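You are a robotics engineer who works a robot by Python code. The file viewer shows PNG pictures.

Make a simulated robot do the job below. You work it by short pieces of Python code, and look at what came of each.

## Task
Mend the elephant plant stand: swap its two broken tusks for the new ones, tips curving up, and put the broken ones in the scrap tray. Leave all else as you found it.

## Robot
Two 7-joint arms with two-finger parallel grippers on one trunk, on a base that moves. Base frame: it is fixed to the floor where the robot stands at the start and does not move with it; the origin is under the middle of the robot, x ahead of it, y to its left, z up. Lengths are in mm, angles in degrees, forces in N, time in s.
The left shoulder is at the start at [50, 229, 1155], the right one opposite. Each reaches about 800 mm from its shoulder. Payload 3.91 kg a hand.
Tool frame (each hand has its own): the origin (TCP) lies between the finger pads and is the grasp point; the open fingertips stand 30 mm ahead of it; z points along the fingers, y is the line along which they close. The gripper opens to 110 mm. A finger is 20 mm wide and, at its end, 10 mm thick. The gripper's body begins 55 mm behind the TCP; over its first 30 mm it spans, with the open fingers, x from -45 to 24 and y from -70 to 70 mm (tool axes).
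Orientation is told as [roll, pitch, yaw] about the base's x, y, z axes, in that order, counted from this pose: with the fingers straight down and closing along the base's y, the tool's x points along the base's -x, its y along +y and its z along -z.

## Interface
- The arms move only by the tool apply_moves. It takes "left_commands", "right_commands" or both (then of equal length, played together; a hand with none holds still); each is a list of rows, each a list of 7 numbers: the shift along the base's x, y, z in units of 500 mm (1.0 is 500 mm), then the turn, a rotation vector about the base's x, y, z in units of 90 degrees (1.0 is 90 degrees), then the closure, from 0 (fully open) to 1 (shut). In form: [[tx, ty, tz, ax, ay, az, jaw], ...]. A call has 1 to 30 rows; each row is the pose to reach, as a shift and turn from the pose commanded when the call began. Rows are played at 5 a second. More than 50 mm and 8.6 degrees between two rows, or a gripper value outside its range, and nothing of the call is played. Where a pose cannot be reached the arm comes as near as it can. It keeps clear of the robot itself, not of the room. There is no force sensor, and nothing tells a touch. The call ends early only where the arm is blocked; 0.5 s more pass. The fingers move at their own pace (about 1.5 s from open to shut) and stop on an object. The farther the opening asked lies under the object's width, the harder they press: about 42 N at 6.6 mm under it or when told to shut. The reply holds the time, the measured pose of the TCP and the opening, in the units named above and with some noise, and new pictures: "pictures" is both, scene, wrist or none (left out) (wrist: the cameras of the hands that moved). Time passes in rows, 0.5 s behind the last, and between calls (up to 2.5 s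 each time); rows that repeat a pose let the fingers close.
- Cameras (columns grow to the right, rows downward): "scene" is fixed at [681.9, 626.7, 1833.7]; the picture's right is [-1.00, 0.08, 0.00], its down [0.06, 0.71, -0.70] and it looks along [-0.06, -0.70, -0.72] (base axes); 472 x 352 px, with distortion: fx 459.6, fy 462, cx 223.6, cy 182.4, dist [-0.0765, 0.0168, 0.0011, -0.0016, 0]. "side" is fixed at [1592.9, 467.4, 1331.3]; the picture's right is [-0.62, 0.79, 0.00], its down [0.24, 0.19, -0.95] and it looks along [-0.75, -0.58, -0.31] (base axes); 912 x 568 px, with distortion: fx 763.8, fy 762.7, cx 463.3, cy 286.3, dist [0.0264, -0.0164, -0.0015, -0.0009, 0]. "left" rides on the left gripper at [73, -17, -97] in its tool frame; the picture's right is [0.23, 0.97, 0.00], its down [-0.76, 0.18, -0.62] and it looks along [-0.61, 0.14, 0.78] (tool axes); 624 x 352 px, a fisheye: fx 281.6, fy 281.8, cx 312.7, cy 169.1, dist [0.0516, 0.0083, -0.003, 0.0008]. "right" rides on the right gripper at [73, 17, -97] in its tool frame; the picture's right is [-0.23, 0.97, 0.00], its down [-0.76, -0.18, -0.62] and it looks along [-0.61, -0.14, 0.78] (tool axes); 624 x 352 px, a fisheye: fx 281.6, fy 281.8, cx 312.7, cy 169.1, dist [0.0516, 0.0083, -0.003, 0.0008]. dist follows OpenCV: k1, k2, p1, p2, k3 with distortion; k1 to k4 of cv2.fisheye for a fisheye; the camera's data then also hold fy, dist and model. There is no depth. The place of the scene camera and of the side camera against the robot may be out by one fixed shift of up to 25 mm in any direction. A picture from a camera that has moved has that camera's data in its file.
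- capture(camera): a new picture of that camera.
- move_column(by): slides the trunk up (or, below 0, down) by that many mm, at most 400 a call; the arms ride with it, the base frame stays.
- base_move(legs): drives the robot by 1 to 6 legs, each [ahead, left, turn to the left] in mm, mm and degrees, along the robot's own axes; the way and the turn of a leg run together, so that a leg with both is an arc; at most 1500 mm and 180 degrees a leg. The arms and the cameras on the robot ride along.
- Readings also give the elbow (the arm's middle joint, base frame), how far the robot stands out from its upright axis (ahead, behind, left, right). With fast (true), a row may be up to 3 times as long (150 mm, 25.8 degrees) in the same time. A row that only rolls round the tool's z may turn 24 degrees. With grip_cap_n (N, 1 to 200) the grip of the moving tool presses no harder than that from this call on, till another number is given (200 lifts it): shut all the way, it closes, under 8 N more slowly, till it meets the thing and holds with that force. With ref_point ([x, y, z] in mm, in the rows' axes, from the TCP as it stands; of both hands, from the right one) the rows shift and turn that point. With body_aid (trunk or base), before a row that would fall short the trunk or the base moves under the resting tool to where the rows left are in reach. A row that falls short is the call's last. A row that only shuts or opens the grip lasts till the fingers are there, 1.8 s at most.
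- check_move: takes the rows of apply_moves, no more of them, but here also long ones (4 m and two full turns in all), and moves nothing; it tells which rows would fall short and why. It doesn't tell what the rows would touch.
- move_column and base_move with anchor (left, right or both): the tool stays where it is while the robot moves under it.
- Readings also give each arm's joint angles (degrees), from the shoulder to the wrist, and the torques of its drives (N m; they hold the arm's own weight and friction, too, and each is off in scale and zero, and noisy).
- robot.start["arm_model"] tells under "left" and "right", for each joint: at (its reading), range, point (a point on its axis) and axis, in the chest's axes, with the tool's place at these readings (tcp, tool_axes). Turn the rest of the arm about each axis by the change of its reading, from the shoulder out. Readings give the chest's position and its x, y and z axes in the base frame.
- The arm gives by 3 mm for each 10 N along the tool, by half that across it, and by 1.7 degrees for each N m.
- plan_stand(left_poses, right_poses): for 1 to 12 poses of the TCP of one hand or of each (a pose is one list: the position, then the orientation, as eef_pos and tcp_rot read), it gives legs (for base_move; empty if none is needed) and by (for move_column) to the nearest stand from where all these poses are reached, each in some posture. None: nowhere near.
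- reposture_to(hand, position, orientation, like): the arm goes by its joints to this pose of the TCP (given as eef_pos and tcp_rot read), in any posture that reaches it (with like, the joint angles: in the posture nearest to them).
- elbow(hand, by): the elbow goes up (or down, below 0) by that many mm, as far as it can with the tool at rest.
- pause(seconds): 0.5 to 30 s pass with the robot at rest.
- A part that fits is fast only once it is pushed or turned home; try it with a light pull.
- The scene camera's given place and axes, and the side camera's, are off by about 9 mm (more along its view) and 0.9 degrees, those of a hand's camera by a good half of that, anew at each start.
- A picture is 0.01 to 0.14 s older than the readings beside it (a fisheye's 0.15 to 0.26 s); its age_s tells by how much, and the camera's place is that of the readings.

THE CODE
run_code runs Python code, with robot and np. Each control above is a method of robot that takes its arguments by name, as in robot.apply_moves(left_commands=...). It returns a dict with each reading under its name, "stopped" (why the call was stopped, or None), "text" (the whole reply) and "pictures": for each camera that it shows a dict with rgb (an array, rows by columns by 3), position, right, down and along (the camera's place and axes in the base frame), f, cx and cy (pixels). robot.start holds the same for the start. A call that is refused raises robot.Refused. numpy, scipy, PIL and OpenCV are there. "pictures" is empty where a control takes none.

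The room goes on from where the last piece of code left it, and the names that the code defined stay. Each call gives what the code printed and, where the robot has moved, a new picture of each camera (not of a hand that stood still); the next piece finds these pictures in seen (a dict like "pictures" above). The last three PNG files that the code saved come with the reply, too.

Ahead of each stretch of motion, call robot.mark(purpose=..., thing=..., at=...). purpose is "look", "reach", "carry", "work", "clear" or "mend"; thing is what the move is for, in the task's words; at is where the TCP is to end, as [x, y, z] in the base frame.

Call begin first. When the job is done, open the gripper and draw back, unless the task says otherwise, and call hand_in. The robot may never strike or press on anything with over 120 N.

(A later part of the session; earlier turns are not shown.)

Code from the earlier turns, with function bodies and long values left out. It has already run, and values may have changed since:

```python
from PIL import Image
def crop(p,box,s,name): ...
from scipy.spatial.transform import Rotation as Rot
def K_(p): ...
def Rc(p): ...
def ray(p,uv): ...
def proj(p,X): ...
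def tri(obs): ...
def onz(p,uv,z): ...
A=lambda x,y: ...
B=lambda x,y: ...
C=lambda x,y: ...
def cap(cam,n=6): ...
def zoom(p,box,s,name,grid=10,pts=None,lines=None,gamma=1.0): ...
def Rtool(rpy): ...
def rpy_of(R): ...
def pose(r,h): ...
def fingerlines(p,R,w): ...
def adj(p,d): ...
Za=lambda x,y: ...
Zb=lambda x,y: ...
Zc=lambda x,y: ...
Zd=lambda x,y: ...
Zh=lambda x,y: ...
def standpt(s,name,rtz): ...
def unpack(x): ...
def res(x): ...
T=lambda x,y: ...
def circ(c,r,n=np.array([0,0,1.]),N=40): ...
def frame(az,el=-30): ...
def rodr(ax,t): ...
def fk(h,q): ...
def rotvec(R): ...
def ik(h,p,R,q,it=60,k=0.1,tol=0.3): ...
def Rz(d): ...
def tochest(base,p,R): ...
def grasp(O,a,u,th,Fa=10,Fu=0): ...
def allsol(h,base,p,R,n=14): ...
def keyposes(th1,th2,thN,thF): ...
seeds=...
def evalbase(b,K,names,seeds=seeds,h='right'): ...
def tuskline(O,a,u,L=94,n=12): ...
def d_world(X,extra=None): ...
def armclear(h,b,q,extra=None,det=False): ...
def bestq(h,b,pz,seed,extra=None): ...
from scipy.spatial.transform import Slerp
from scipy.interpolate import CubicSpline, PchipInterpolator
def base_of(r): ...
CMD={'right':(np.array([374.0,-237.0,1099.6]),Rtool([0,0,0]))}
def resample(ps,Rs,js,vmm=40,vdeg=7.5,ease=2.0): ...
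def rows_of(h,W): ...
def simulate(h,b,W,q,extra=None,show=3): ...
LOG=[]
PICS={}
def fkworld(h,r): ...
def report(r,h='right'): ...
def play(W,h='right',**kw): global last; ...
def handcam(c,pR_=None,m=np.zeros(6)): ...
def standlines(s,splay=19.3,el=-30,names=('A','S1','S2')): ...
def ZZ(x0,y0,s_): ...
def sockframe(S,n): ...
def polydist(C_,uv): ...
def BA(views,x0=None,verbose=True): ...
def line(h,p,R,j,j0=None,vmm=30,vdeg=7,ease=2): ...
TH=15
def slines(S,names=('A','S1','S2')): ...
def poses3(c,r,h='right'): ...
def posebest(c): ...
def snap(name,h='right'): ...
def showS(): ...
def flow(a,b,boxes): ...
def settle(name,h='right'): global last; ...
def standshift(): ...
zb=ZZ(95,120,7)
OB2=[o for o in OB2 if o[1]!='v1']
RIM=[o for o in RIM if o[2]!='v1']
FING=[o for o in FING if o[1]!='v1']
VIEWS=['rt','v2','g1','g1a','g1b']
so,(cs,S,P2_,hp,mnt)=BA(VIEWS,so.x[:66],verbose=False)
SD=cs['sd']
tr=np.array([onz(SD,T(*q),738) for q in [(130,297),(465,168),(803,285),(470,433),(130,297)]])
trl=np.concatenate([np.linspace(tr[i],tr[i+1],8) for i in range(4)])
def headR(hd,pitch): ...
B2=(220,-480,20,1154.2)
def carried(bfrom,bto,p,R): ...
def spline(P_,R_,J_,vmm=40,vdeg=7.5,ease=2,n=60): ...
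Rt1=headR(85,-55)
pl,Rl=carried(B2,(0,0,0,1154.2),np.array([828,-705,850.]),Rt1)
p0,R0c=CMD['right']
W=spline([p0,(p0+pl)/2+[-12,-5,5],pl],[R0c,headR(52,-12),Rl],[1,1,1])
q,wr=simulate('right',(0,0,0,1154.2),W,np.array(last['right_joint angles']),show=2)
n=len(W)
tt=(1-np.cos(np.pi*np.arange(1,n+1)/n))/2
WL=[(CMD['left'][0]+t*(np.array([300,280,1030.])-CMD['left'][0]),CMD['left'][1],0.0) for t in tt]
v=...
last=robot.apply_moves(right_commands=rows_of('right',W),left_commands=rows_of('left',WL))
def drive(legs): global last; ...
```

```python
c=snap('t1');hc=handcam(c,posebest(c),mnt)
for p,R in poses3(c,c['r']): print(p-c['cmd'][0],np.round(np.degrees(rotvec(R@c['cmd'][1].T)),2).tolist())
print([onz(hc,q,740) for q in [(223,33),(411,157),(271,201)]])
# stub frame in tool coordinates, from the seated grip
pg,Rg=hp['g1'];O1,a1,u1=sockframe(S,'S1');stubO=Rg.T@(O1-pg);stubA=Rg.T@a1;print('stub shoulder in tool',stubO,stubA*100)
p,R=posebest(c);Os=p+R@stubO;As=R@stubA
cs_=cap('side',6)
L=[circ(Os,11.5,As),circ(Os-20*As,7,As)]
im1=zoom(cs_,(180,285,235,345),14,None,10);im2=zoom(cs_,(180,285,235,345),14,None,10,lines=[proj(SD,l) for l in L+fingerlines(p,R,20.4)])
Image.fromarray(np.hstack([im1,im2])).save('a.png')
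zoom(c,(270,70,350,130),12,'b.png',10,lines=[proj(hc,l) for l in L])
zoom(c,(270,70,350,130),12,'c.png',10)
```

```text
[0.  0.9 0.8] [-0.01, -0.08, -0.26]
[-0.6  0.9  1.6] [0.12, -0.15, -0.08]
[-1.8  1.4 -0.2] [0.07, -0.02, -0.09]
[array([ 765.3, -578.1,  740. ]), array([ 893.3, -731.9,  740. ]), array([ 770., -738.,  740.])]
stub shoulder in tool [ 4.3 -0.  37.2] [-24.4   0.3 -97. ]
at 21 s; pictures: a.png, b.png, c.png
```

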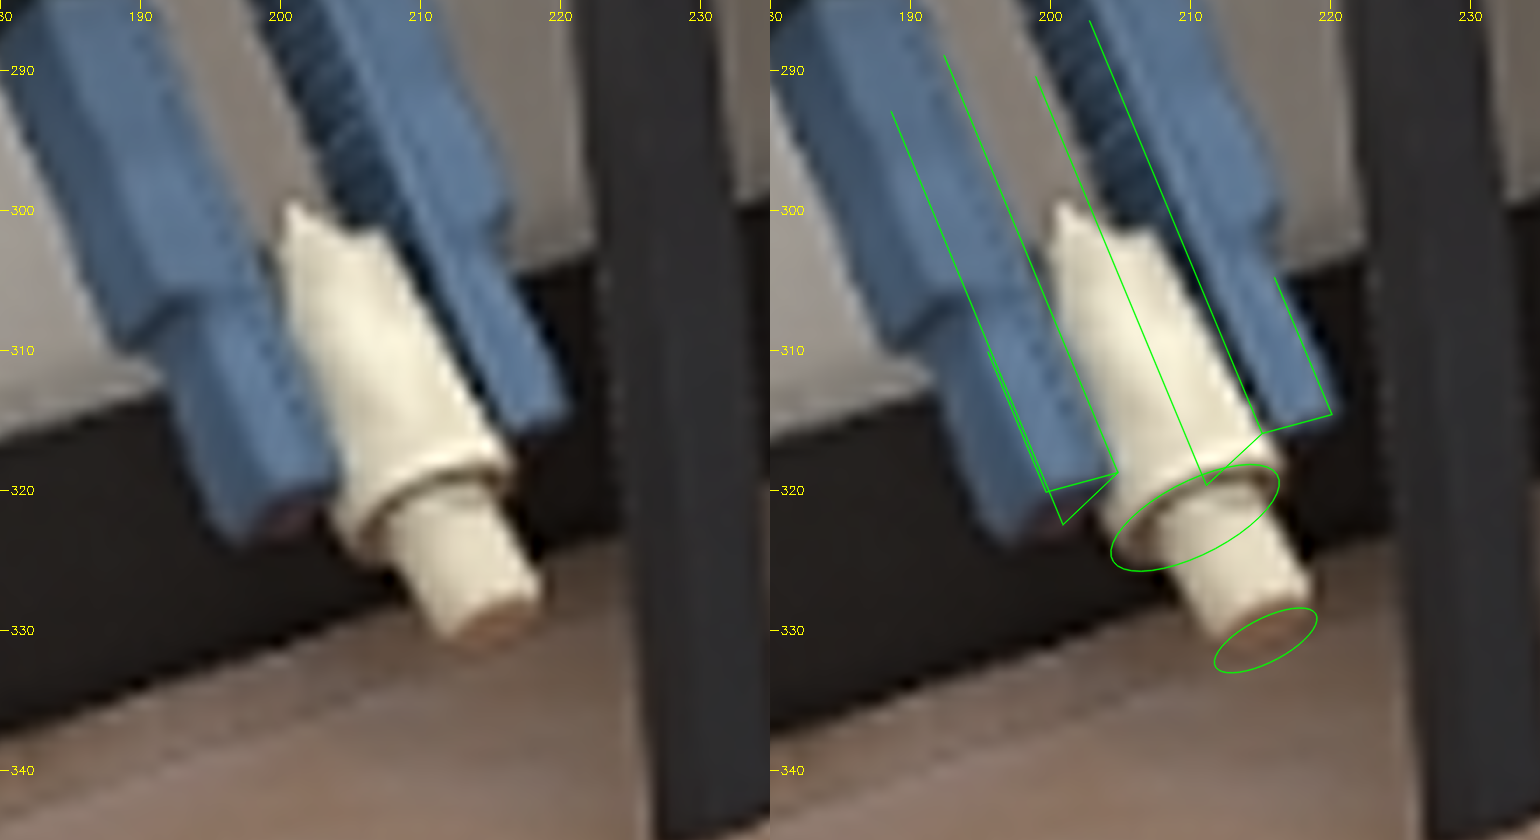

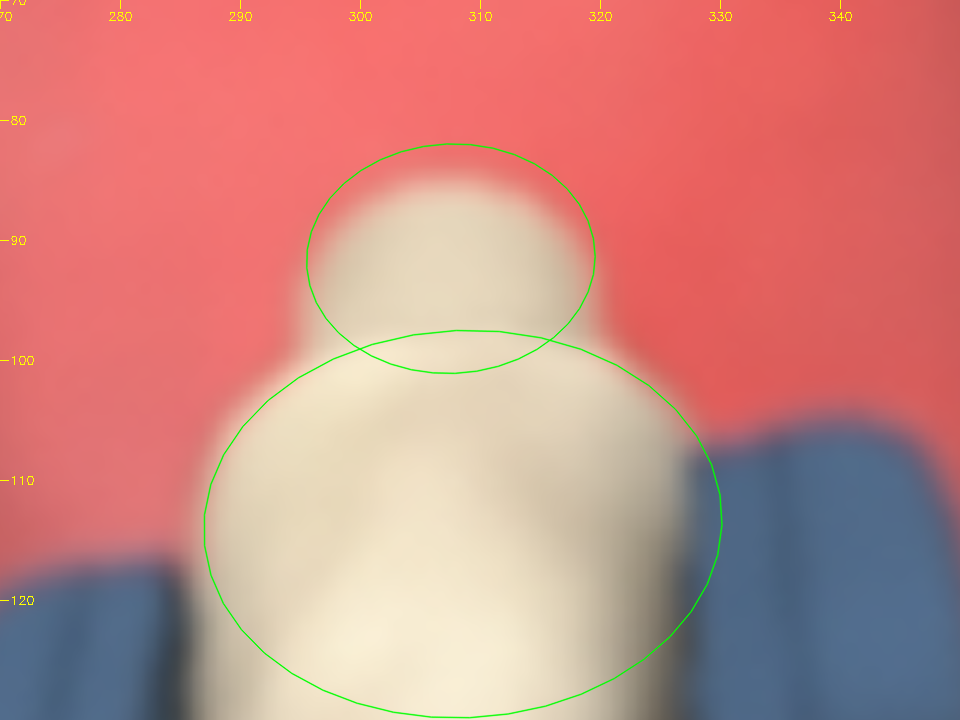

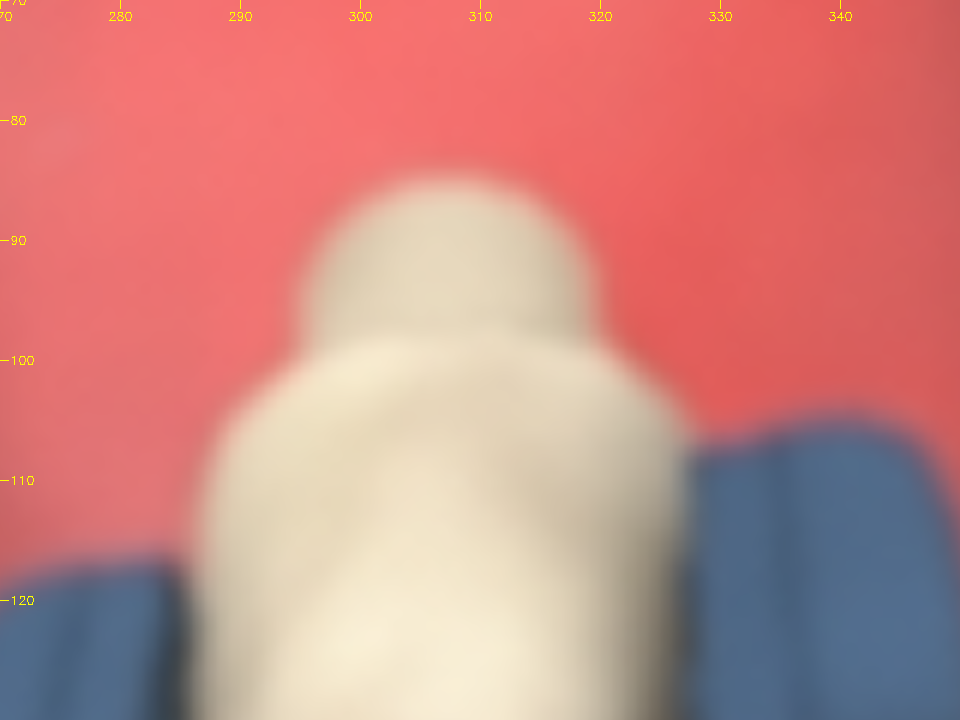

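```python
pT=np.array([828,-694,755.]);RT=CMD['right'][1]
robot.mark(purpose='carry',thing='near broken tusk into the scrap tray',at=pT.tolist())
W=line('right',pT,RT,1.0,vmm=28,ease=2.5)
r=play(W+[(pT,RT,0.64)])
c=snap('t1r')
```

```text
stop None | pos [ 826.1 -692.7  754.3] err [-1.9  1.3 -0.7] roterr [ 0.1 -0.  -0.1] grip 39.5
   q [62.7, 60.0, -96.4, 62.1, -44.7, 48.3, -89.9] elbow [575.4, -877.7, 1070.4] tq [10.63, 5.03, 4.46, -0.24, 0.33, -0.05, 0.06] chest [221.6, -483.9, 1153.3] [220.7, -482.7, 19.7]
at 23 s; pictures: scene, right, side
```

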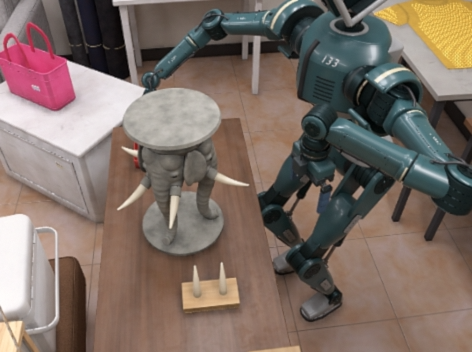

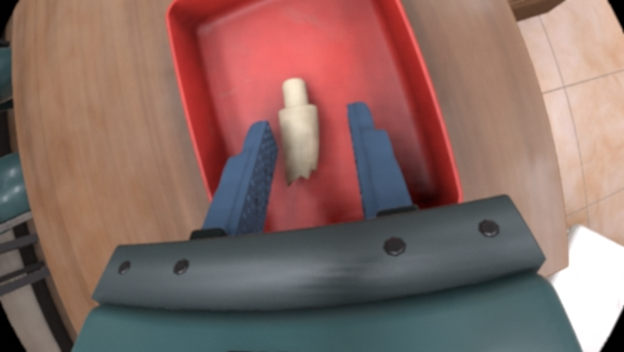

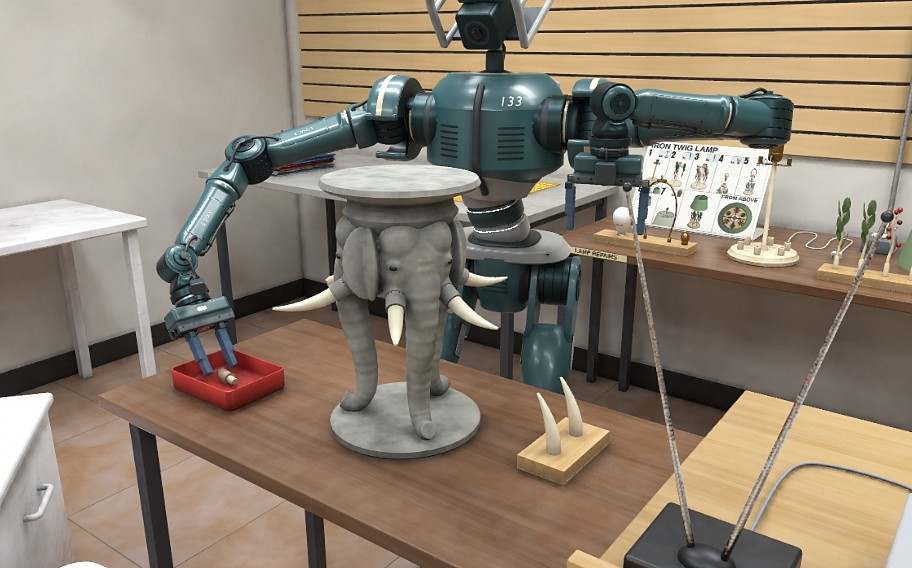

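```python
def bnow():
    c=last['chest position'];ax=last['chest axes'];return (c[0],c[1],np.degrees(np.arctan2(ax[0][1],ax[0][0])),c[2])
def qnow(h='right'): return np.array(last[h+'_joint angles'])
O2,a2,u2=sockframe(S,'S2');g2=grasp(O2,a2,u2,TH,Fa=9,Fu=-2)
p0,R0c=CMD['right']
W=spline([p0,p0+[-4,4,55],g2[0]+95*a2+[0,0,5],g2[0]+40*a2],[R0c,headR(87,-47),headR(99,5),g2[1]],[.64]*4,vmm=34,vdeg=7,ease=2.5)
W+=[(g2[0]+39*a2,g2[1],.64)]
q,wr=simulate('right',bnow(),W,qnow(),show=2);print(wr)
t=robot.check_move(right_commands=rows_of('right',W))['text'];print(t)
if 'every row' in t and wr['tray']>25:
    robot.mark(purpose='reach',thing='right-hand broken tusk',at=g2[0].tolist())
    r=play(W);c=snap('w1');hc=handcam(c,posebest(c),mnt)
    zoom(c,(100,0,540,220),3.2,'a.png',20,lines=[proj(hc,l) for l in slines(S,('S1','S2','D'))])
    zoom(c,(255,20,385,140),8,'b.png',10,gamma=.75)
```

```text
0 [ 827.6 -693.9  764.2] [ 62.  61. -94.  63. -46.  50. -90.] 0.0 53 {'stand': 275, 'tusks': 248, 'table': 85, 'tray': 47, 'self': 143}
2 [ 824.1 -690.1  809.2] [ 61.  65. -87.  66. -43.  55. -92.] 0.0 60 {'stand': 279, 'tusks': 259, 'table': 122, 'tray': 83, 'self': 146}
4 [ 814.  -671.   835.2] [  55.   65.  -79.   65.  -32.   61. -101.] 0.0 54 {'stand': 286, 'tusks': 272, 'table': 132, 'tray': 93, 'self': 146}
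6 [ 798.8 -633.1  851.4] [  49.   62.  -72.   65.  -22.   65. -108.] 0.0 50 {'stand': 267, 'tusks': 248, 'table': 131, 'tray': 92, 'self': 143}
8 [ 781.7 -584.7  865.2] [  43.   57.  -67.   66.  -15.   68. -113.] 0.0 47 {'stand': 228, 'tusks': 206, 'table': 129, 'tray': 90, 'self': 137}
10 [ 766.5 -534.3  883.4] [  39.   50.  -61.   65.  -10.   71. -117.] 0.0 44 {'stand': 177, 'tusks': 161, 'table': 120, 'tray': 81, 'self': 127}
12 [ 757.7 -494.7  902.6] [  38.   43.  -57.   64.   -8.   74. -117.] 0.0 41 {'stand': 129, 'tusks': 123, 'table': 111, 'tray': 72, 'self': 118}
14 [ 755.9 -485.7  907.1] [  37.   42.  -55.   64.   -9.   74. -116.] 0.0 41 {'stand': 118, 'tusks': 115, 'table': 110, 'tray': 71, 'self': 115}
{'stand': 118, 'tusks': 115, 'table': 85, 'tray': 47, 'self': 115}
every row is in reach
stop None | pos [ 757.  -483.8  907.9] err [1.1 1.9 0.8] roterr [0.  0.4 0. ] grip 39.5
   q [45.8, 44.6, -71.9, 64.3, 4.2, 73.6, -122.9] elbow [575.7, -817.4, 995.7] tq [12.14, 3.89, 4.94, 1.85, 0.77, 0.63, 0.05] chest [221.7, -483.9, 1153.1] [220.7, -482.7, 19.7]
at 26 s; pictures: scene, right, side, a.png, b.png
```

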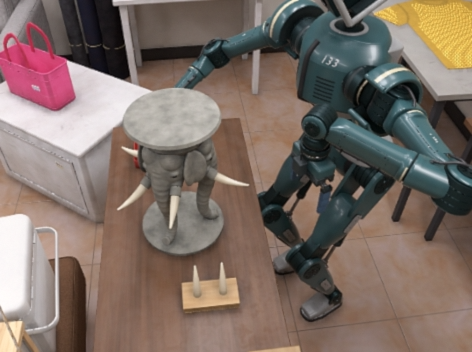

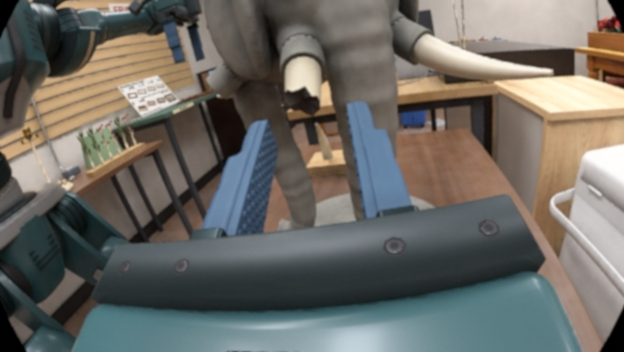

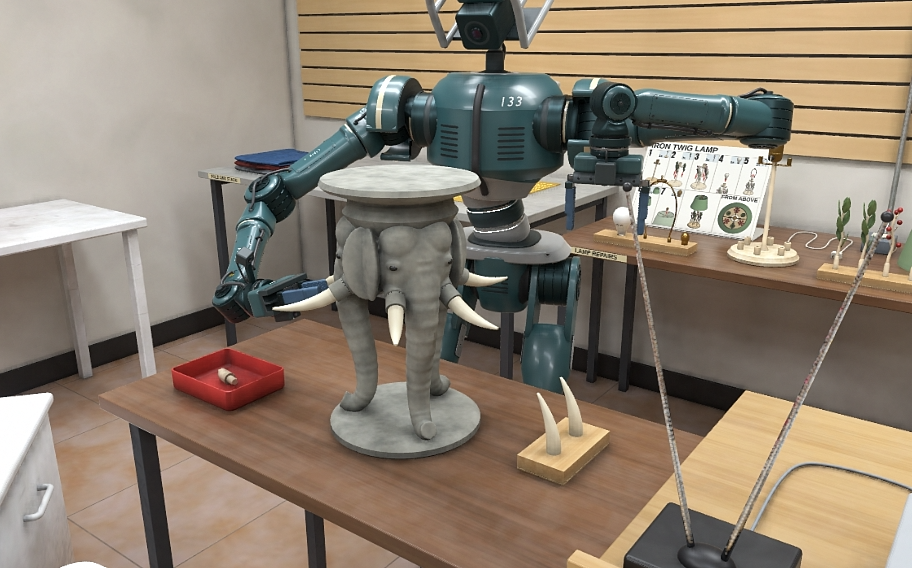

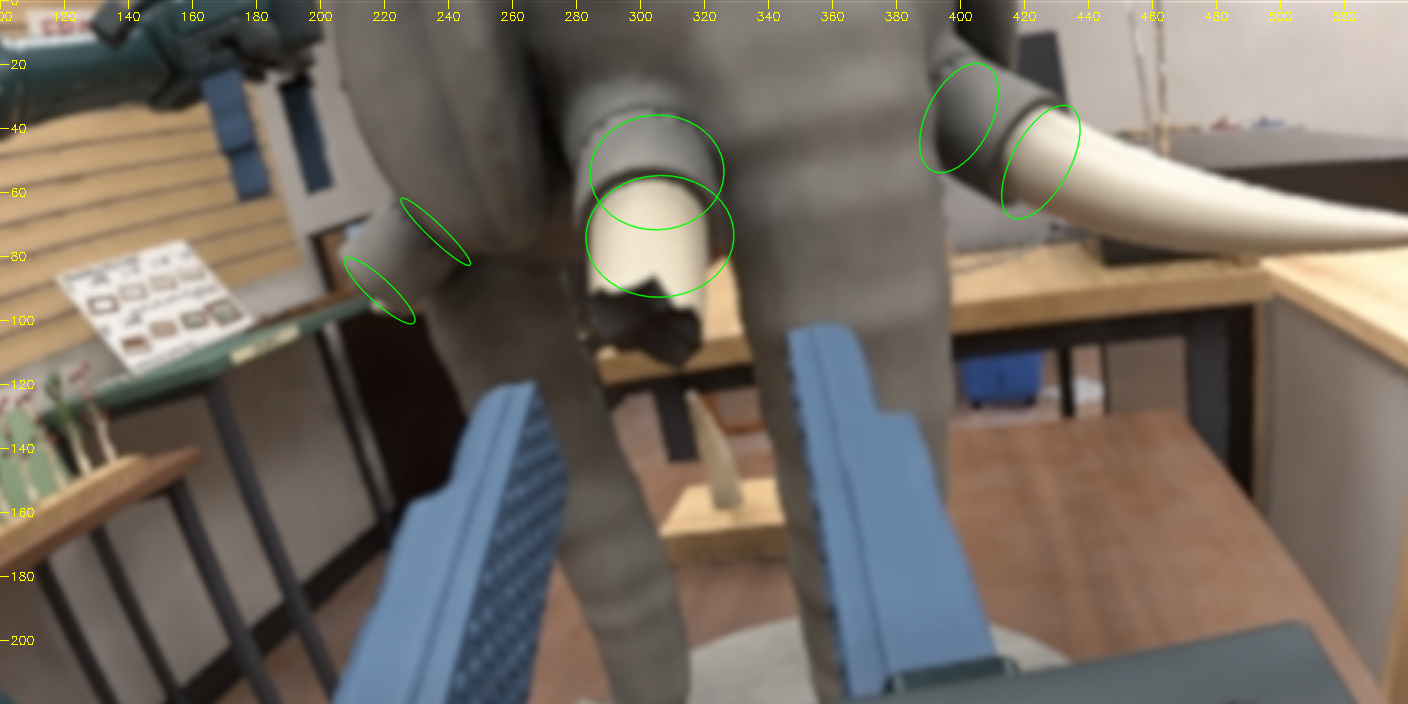

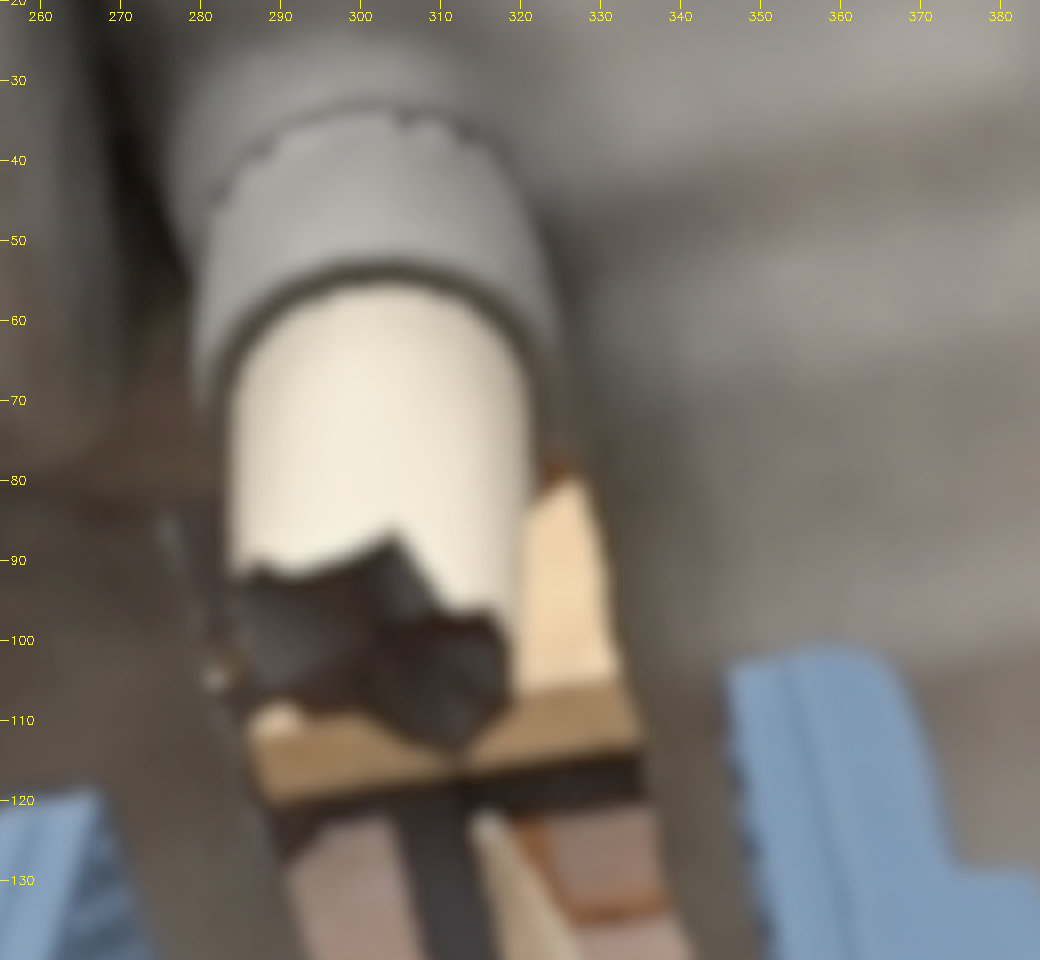

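```python
zoom(c,(385,10,570,95),7,'a.png',10,gamma=.85)
zoom(c,(195,55,255,115),10,'b.png',10,gamma=.7)
zoom(c,(295,110,355,185),10,'c.png',10)
```

```text
at 26 s; pictures: a.png, b.png, c.png
```

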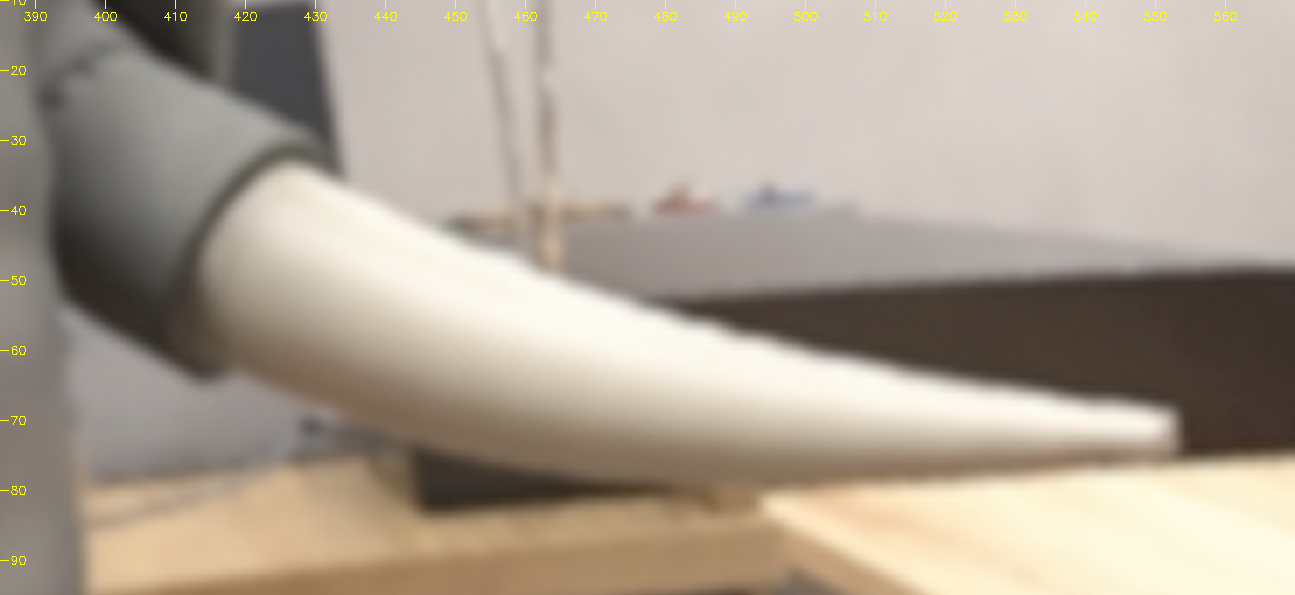

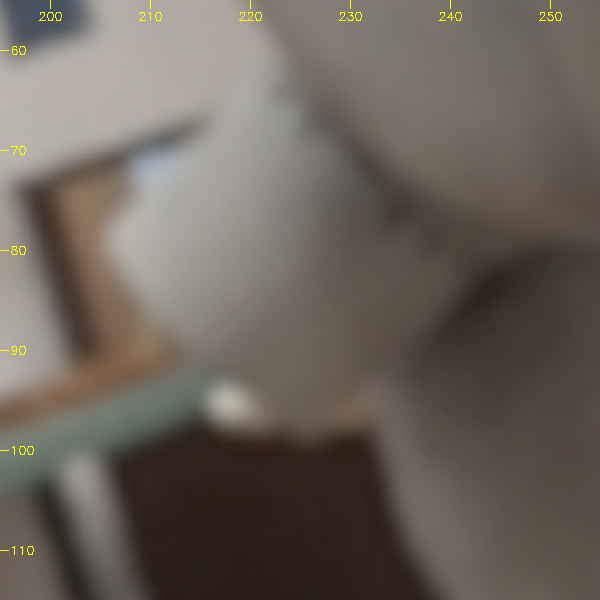

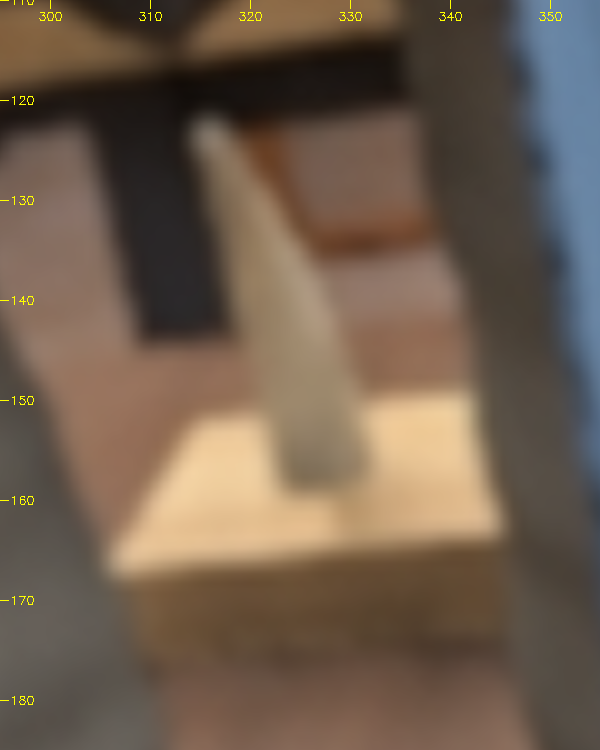

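```python
z1=ZZ(255,20,8);z2=ZZ(385,10,7);z3=ZZ(195,55,10);z4=ZZ(295,110,10)
RIM+=[('S2',0,'w1',[z1(385,258),z1(295,283),z1(235,338),z1(203,400),z1(470,280),z1(530,335)]),('S2',1,'w1',[z1(372,100),z1(285,126),z1(228,175),z1(470,126)]),
('D',0,'w1',[z2(295,143),z2(250,163),z2(205,215),z2(178,280),z2(173,340),z2(205,378)]),('S1',0,'w1',[z3(110,245),z3(175,335),z3(300,435)])]
OB2+=[('tipD','w1',z2(1170,433)),('ntN','w1',z4(208,132)),('nbN','w1',z4(325,473)),('b2','w1',z4(107,574)),('b3','w1',z4(198,421))]
VIEWS+=['w1']
so,(cs,S,P2_,hp,mnt)=BA(VIEWS,so.x,verbose=False);showS()
def corrected(v,pt,Rt=None):
    """target given in the fitted world -> command, by the offset of view v"""
    pb,Rb=posebest(PICS[v]);pf,Rf=hp[v]
    return pt+(pb-pf),(None if Rt is None else Rb@Rf.T@Rt)
O2,a2,u2=sockframe(S,'S2');print('socket in tool',hp['w1'][1].T@(O2-hp['w1'][0]),'cmd-read',CMD['right'][0]-posebest(PICS['w1'])[0])
g2=corrected('w1',*grasp(O2,a2,u2,TH,Fa=9,Fu=-2));print(g2[0],np.degrees(rotvec(g2[1]@CMD['right'][1].T)), (g2[0]-CMD['right'][0])@np.c_[a2,u2,np.cross(a2,u2)])
hc=cs['w1'];zoom(c,(100,0,570,220),3,'a.png',20,lines=[proj(hc,l) for l in slines(S,('S1','S2','D'))])
```

```text
56.33715217045826 {'cx': 726.4, 'cy': -308.1, 'psi': 181.7, 'r': 100.0, 't': 46.1, 'z': 941.1, 'splay': 19.4, 'el': -30.2, 'rc': 14.5, 'Lc': 25.4, 'ta': 87.8, 'tu': 32.0} mount [-0.1  2.6  0.4  1.  -0.3 -0.4]
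sockS1 [ 627.8 -357.1  941.1]
sockS2 [ 739.7 -417.3  941.1]
nbN [623.  -41.  724.6]
nbF [693.1 -38.8 724.8]
ntN [623.8 -71.8 812.7]
ntF [693.5 -69.8 812.7]
[[ 0.   0.2 -0.  -0.   0.   0. ]
 [-0.7  0.3 -0.1 -0.  -0.1  0.2]
 [-0.1  0.1  0.  -0.  -0.   0. ]
 [-0.  -0.1  0.2 -0.  -0.   0. ]
 [ 0.   0.2  0.5  0.  -0.   0.1]
 [ 0.3 -0.6 -1.1 -0.5 -0.  -0.2]]
socket in tool [15.  -2.6 76.7] cmd-read [-0.3 -0.6 -1. ]
[ 747.  -451.6  928.1] [0.6 0.  0.4] [-41.    0.5   1.4]
at 26 s; pictures: a.png
```

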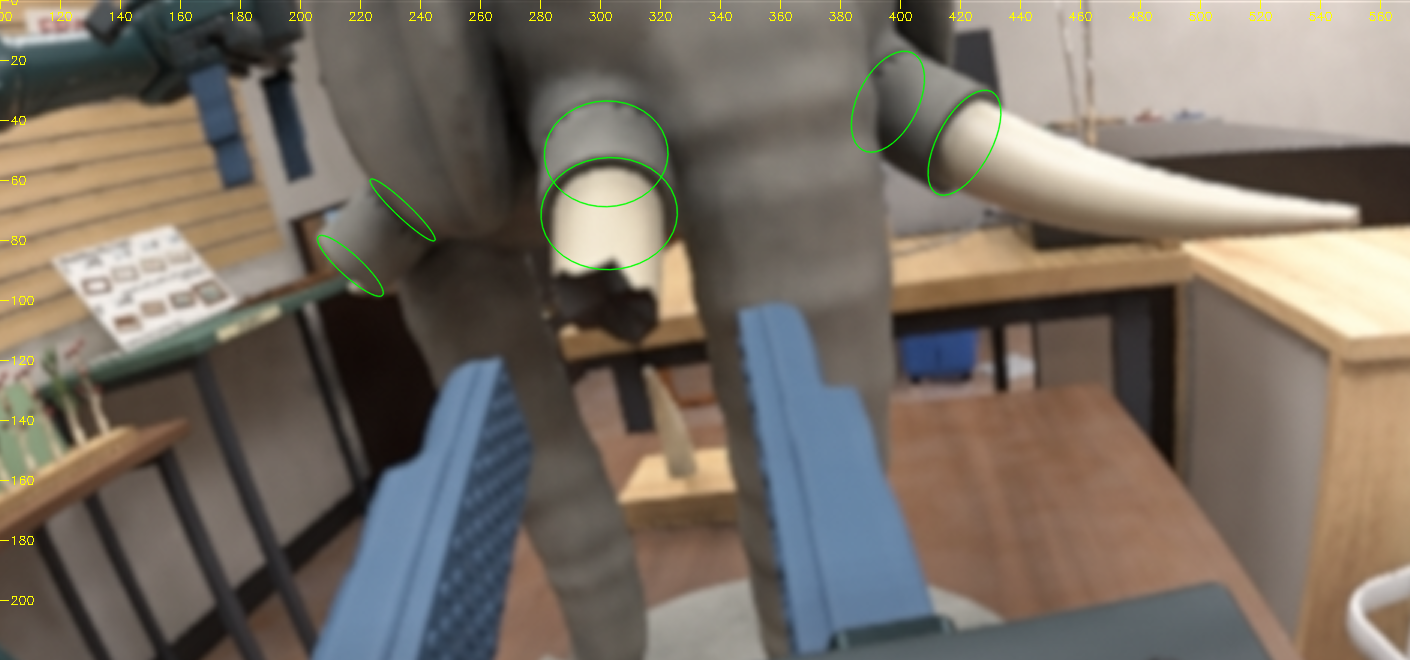

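```python
w2=np.cross(a2,u2);gp2=g2[0]+0.4*w2
W=line('right',gp2,g2[1],0.64,vmm=14,ease=1.5); W+=[(gp2,g2[1],1.0)]
r=play(W);c=snap('g2')
print(flow(PICS['g1']['rgb'],c['rgb'],[(280,62,335,104)]))
if 18<r['right_grip_width']<23:
    robot.mark(purpose='work',thing='right-hand broken tusk',at=(gp2+54*a2).tolist())
    r=play([(gp2+d*a2,g2[1],1.0) for d in (2,4.5,7,9)]);snap('g2a');print(standshift())
Image.fromarray(np.hstack([zoom(PICS[v],(260,50,360,190),5,None,20) for v in ('g1','g2','g2a') if v in PICS])).save('a.png')
```

```text
stop None | pos [ 747.6 -450.1  929.6] err [1.  1.6 1.5] roterr [-0.   0.3 -0.6] grip 20.4
   q [47.4, 44.0, -72.7, 70.3, 5.2, 66.7, -123.1] elbow [582.6, -814.4, 1002.3] tq [11.29, 2.67, 4.82, 2.51, 0.35, 1.08, 0.0] chest [221.9, -483.5, 1155.7] [220.7, -482.7, 19.7]
[[-0.9, 5.56]]
stop None | pos [ 748.9 -458.   925. ] err [0.6 1.3 1.4] roterr [-0.1  0.4 -0.6] grip 20.4
   q [47.0, 44.3, -72.5, 69.2, 5.1, 68.3, -123.2] elbow [579.1, -814.7, 998.1] tq [11.47, 3.99, 5.4, 2.16, 0.71, 0.96, 0.02] chest [221.6, -483.6, 1155.7] [220.6, -482.8, 19.7]
([[0.3, 0.37], [0.06, 0.06]], [[-0.02, 0.1], [-0.0, 0.05]])
at 29 s; pictures: scene, right, side, a.png
```

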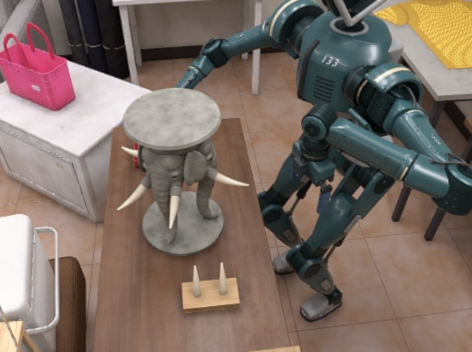

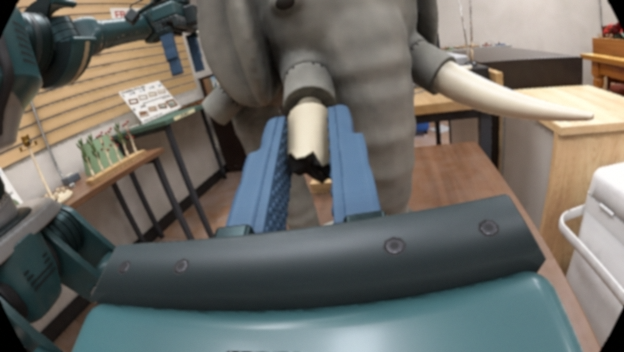

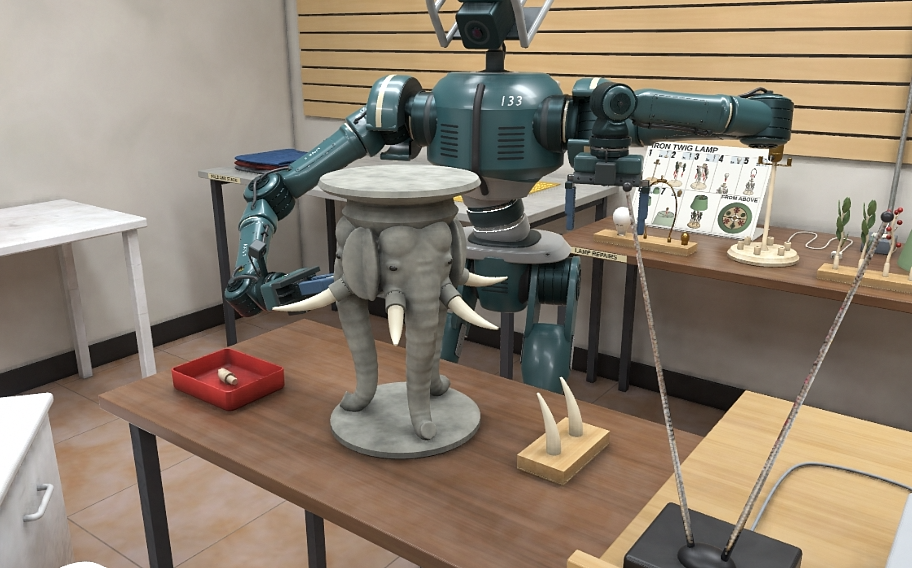

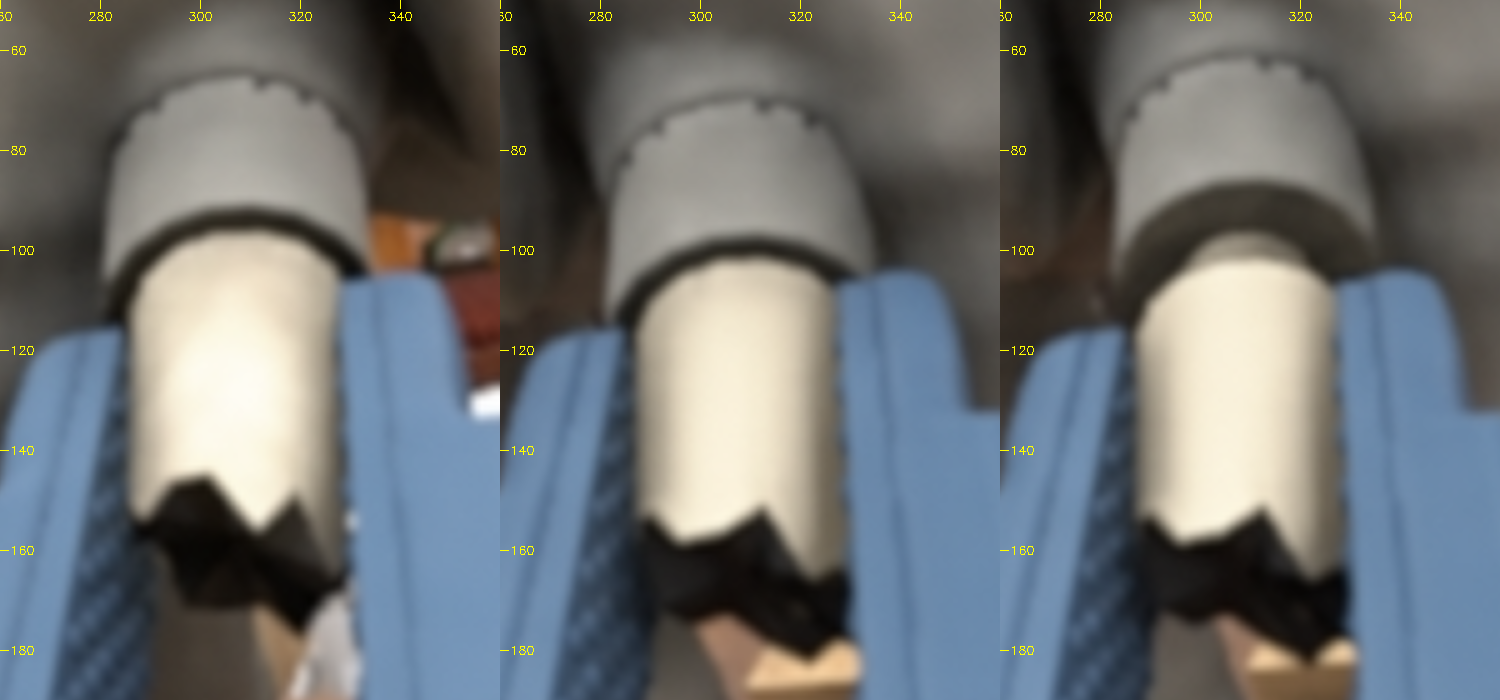

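```python
r=play([(gp2+d*a2,g2[1],1.0) for d in (13,19,27,34,39,41,41.5)])
c=snap('g2b');print(standshift())
zoom(c,(260,25,360,135),9,'a.png',10,gamma=.6)
zoom(c,(385,10,590,105),6,'b.png',10,gamma=.85)
zoom(PICS['g2'],(385,20,624,135),6,'c.png',10,gamma=.85)
```

```text
stop None | pos [ 752.5 -487.6  908.8] err [-1.8 -0.9  1.5] roterr [-0.2  0.3 -0.3] grip 20.4
   q [45.4, 45.0, -72.1, 64.8, 4.7, 73.8, -123.7] elbow [576.7, -820.1, 994.8] tq [10.95, 4.29, 5.5, 2.6, 0.81, 0.58, 0.05] chest [221.6, -483.6, 1155.7] [220.7, -482.7, 19.7]
([[0.23, 0.55], [0.05, 0.02]], [[-0.03, 0.1], [-0.01, 0.04]])
at 31 s; pictures: scene, right, side, a.png, b.png, c.png
```

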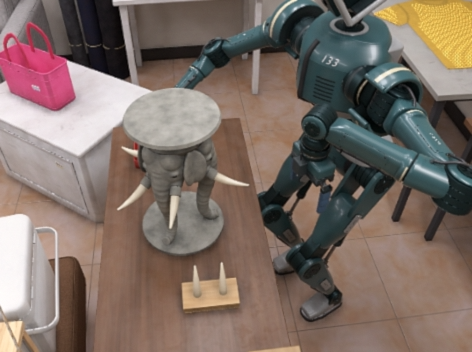

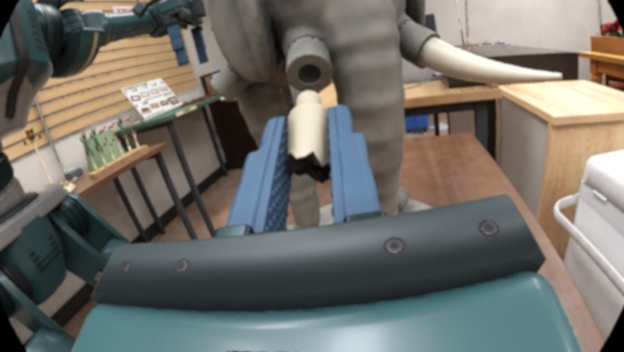

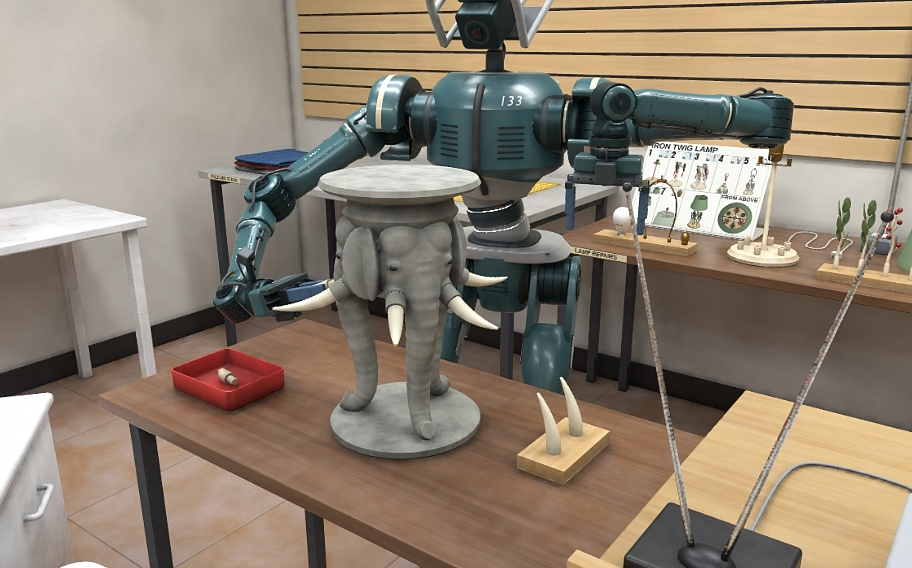

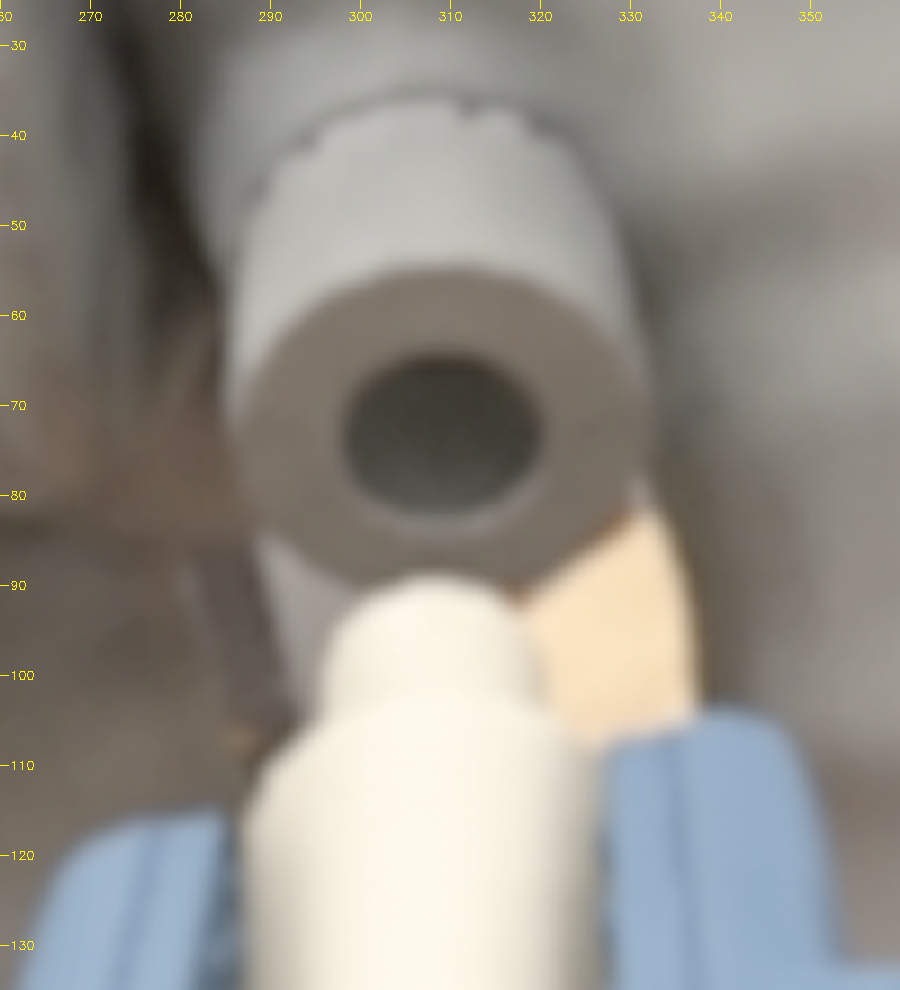

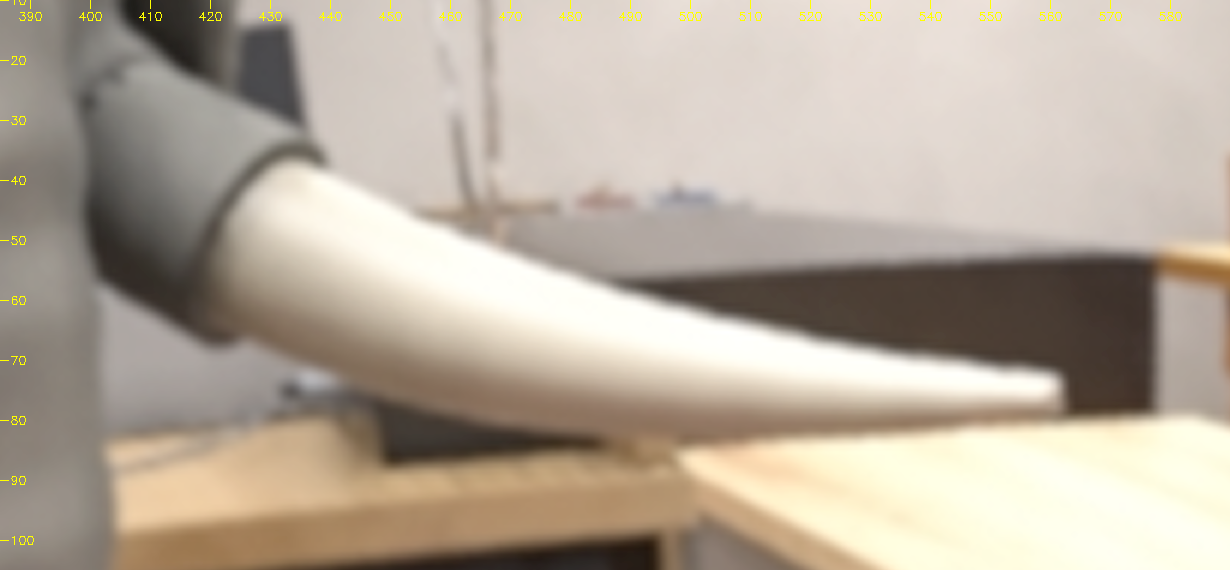

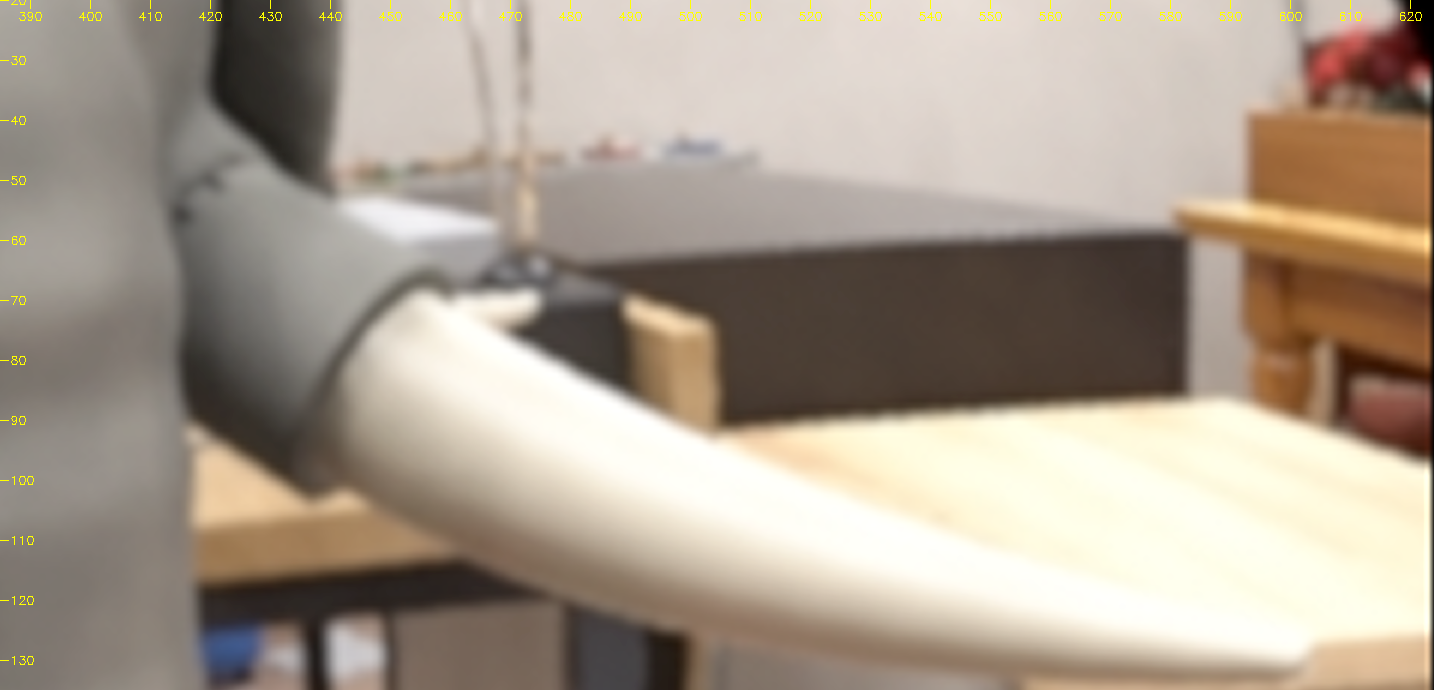

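```python
c=PICS['t1r'];hc=handcam(c,posebest(c),mnt);print('first stub',onz(hc,(294,80),714),onz(hc,(298,180),714))
pT=np.array([843,-637,757.]);RT=headR(90,-55);p0,R0c=CMD['right']
W=spline([p0,p0+[12,-45,-12],pT+[-6,10,65],pT],[R0c,headR(99,-2),headR(91,-50),RT],[1]*4,vmm=32,vdeg=7,ease=2.5)
q,wr=simulate('right',bnow(),W,qnow(),show=3);print(wr)
print('stub end z',[round((p+R@[7,0,57])[2]) for p,R,j in W],[tuple(np.round((p+R@[7,0,57])[:2]).astype(int).tolist()) for p,R,j in W])
t=robot.check_move(right_commands=rows_of('right',W))['text'];print(t)
if 'every row' in t and wr['tray']>25:
    robot.mark(purpose='carry',thing='right-hand broken tusk into the scrap tray',at=pT.tolist())
    r=play(W+[(pT,RT,0.69)]);c=snap('t2r')
```

```text
first stub [ 825.  -643.4  714. ] [ 811.5 -701.1  714. ]
0 [ 755.2 -491.6  906.4] [  45.   46.  -71.   64.    2.   74. -122.] 0.0 41 {'stand': 125, 'tusks': 120, 'table': 113, 'tray': 74, 'self': 122}
3 [ 766.  -530.9  895.6] [  46.   55.  -70.   71.   -9.   65. -115.] 0.0 50 {'stand': 172, 'tusks': 154, 'table': 152, 'tray': 113, 'self': 134}
6 [ 794.  -575.9  875.3] [  53.   60.  -74.   71.  -25.   60. -102.] 0.0 55 {'stand': 209, 'tusks': 187, 'table': 155, 'tray': 116, 'self': 141}
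9 [ 827.1 -614.4  844. ] [ 61.  59. -80.  67. -44.  59. -90.] 0.0 56 {'stand': 222, 'tusks': 203, 'table': 148, 'tray': 109, 'self': 141}
12 [ 841.7 -634.5  782.4] [ 60.  54. -83.  60. -56.  56. -85.] 0.0 58 {'stand': 221, 'tusks': 185, 'table': 102, 'tray': 63, 'self': 135}
14 [ 843. -637.  757.] [ 57.  51. -82.  56. -58.  55. -86.] 0.0 54 {'stand': 225, 'tusks': 186, 'table': 79, 'tray': 40, 'self': 132}
{'stand': 125, 'tusks': 120, 'table': 79, 'tray': 40, 'self': 122}
stub end z [927, 921, 912, 901, 889, 875, 861, 846, 830, 813, 793, 767, 741, 723, 714] [(744, -439), (746, -448), (751, -460), (757, -474), (765, -489), (776, -504), (788, -521), (801, -537), (814, -552), (825, -566), (833, -579), (839, -590), (841, -595), (843, -597), (843, -599)]
every row is in reach
stop None | pos [ 842.6 -635.6  757.6] err [-0.4  1.4  0.6] roterr [ 0.1 -0.1 -0.2] grip 34.3
   q [67.0, 51.5, -100.4, 57.0, -44.2, 50.2, -90.2] elbow [600.8, -838.0, 1072.0] tq [12.41, 2.92, 4.58, -0.63, 0.4, -0.02, 0.04] chest [221.6, -484.4, 1154.0] [220.7, -482.7, 19.7]
at 35 s; pictures: scene, right, side
```

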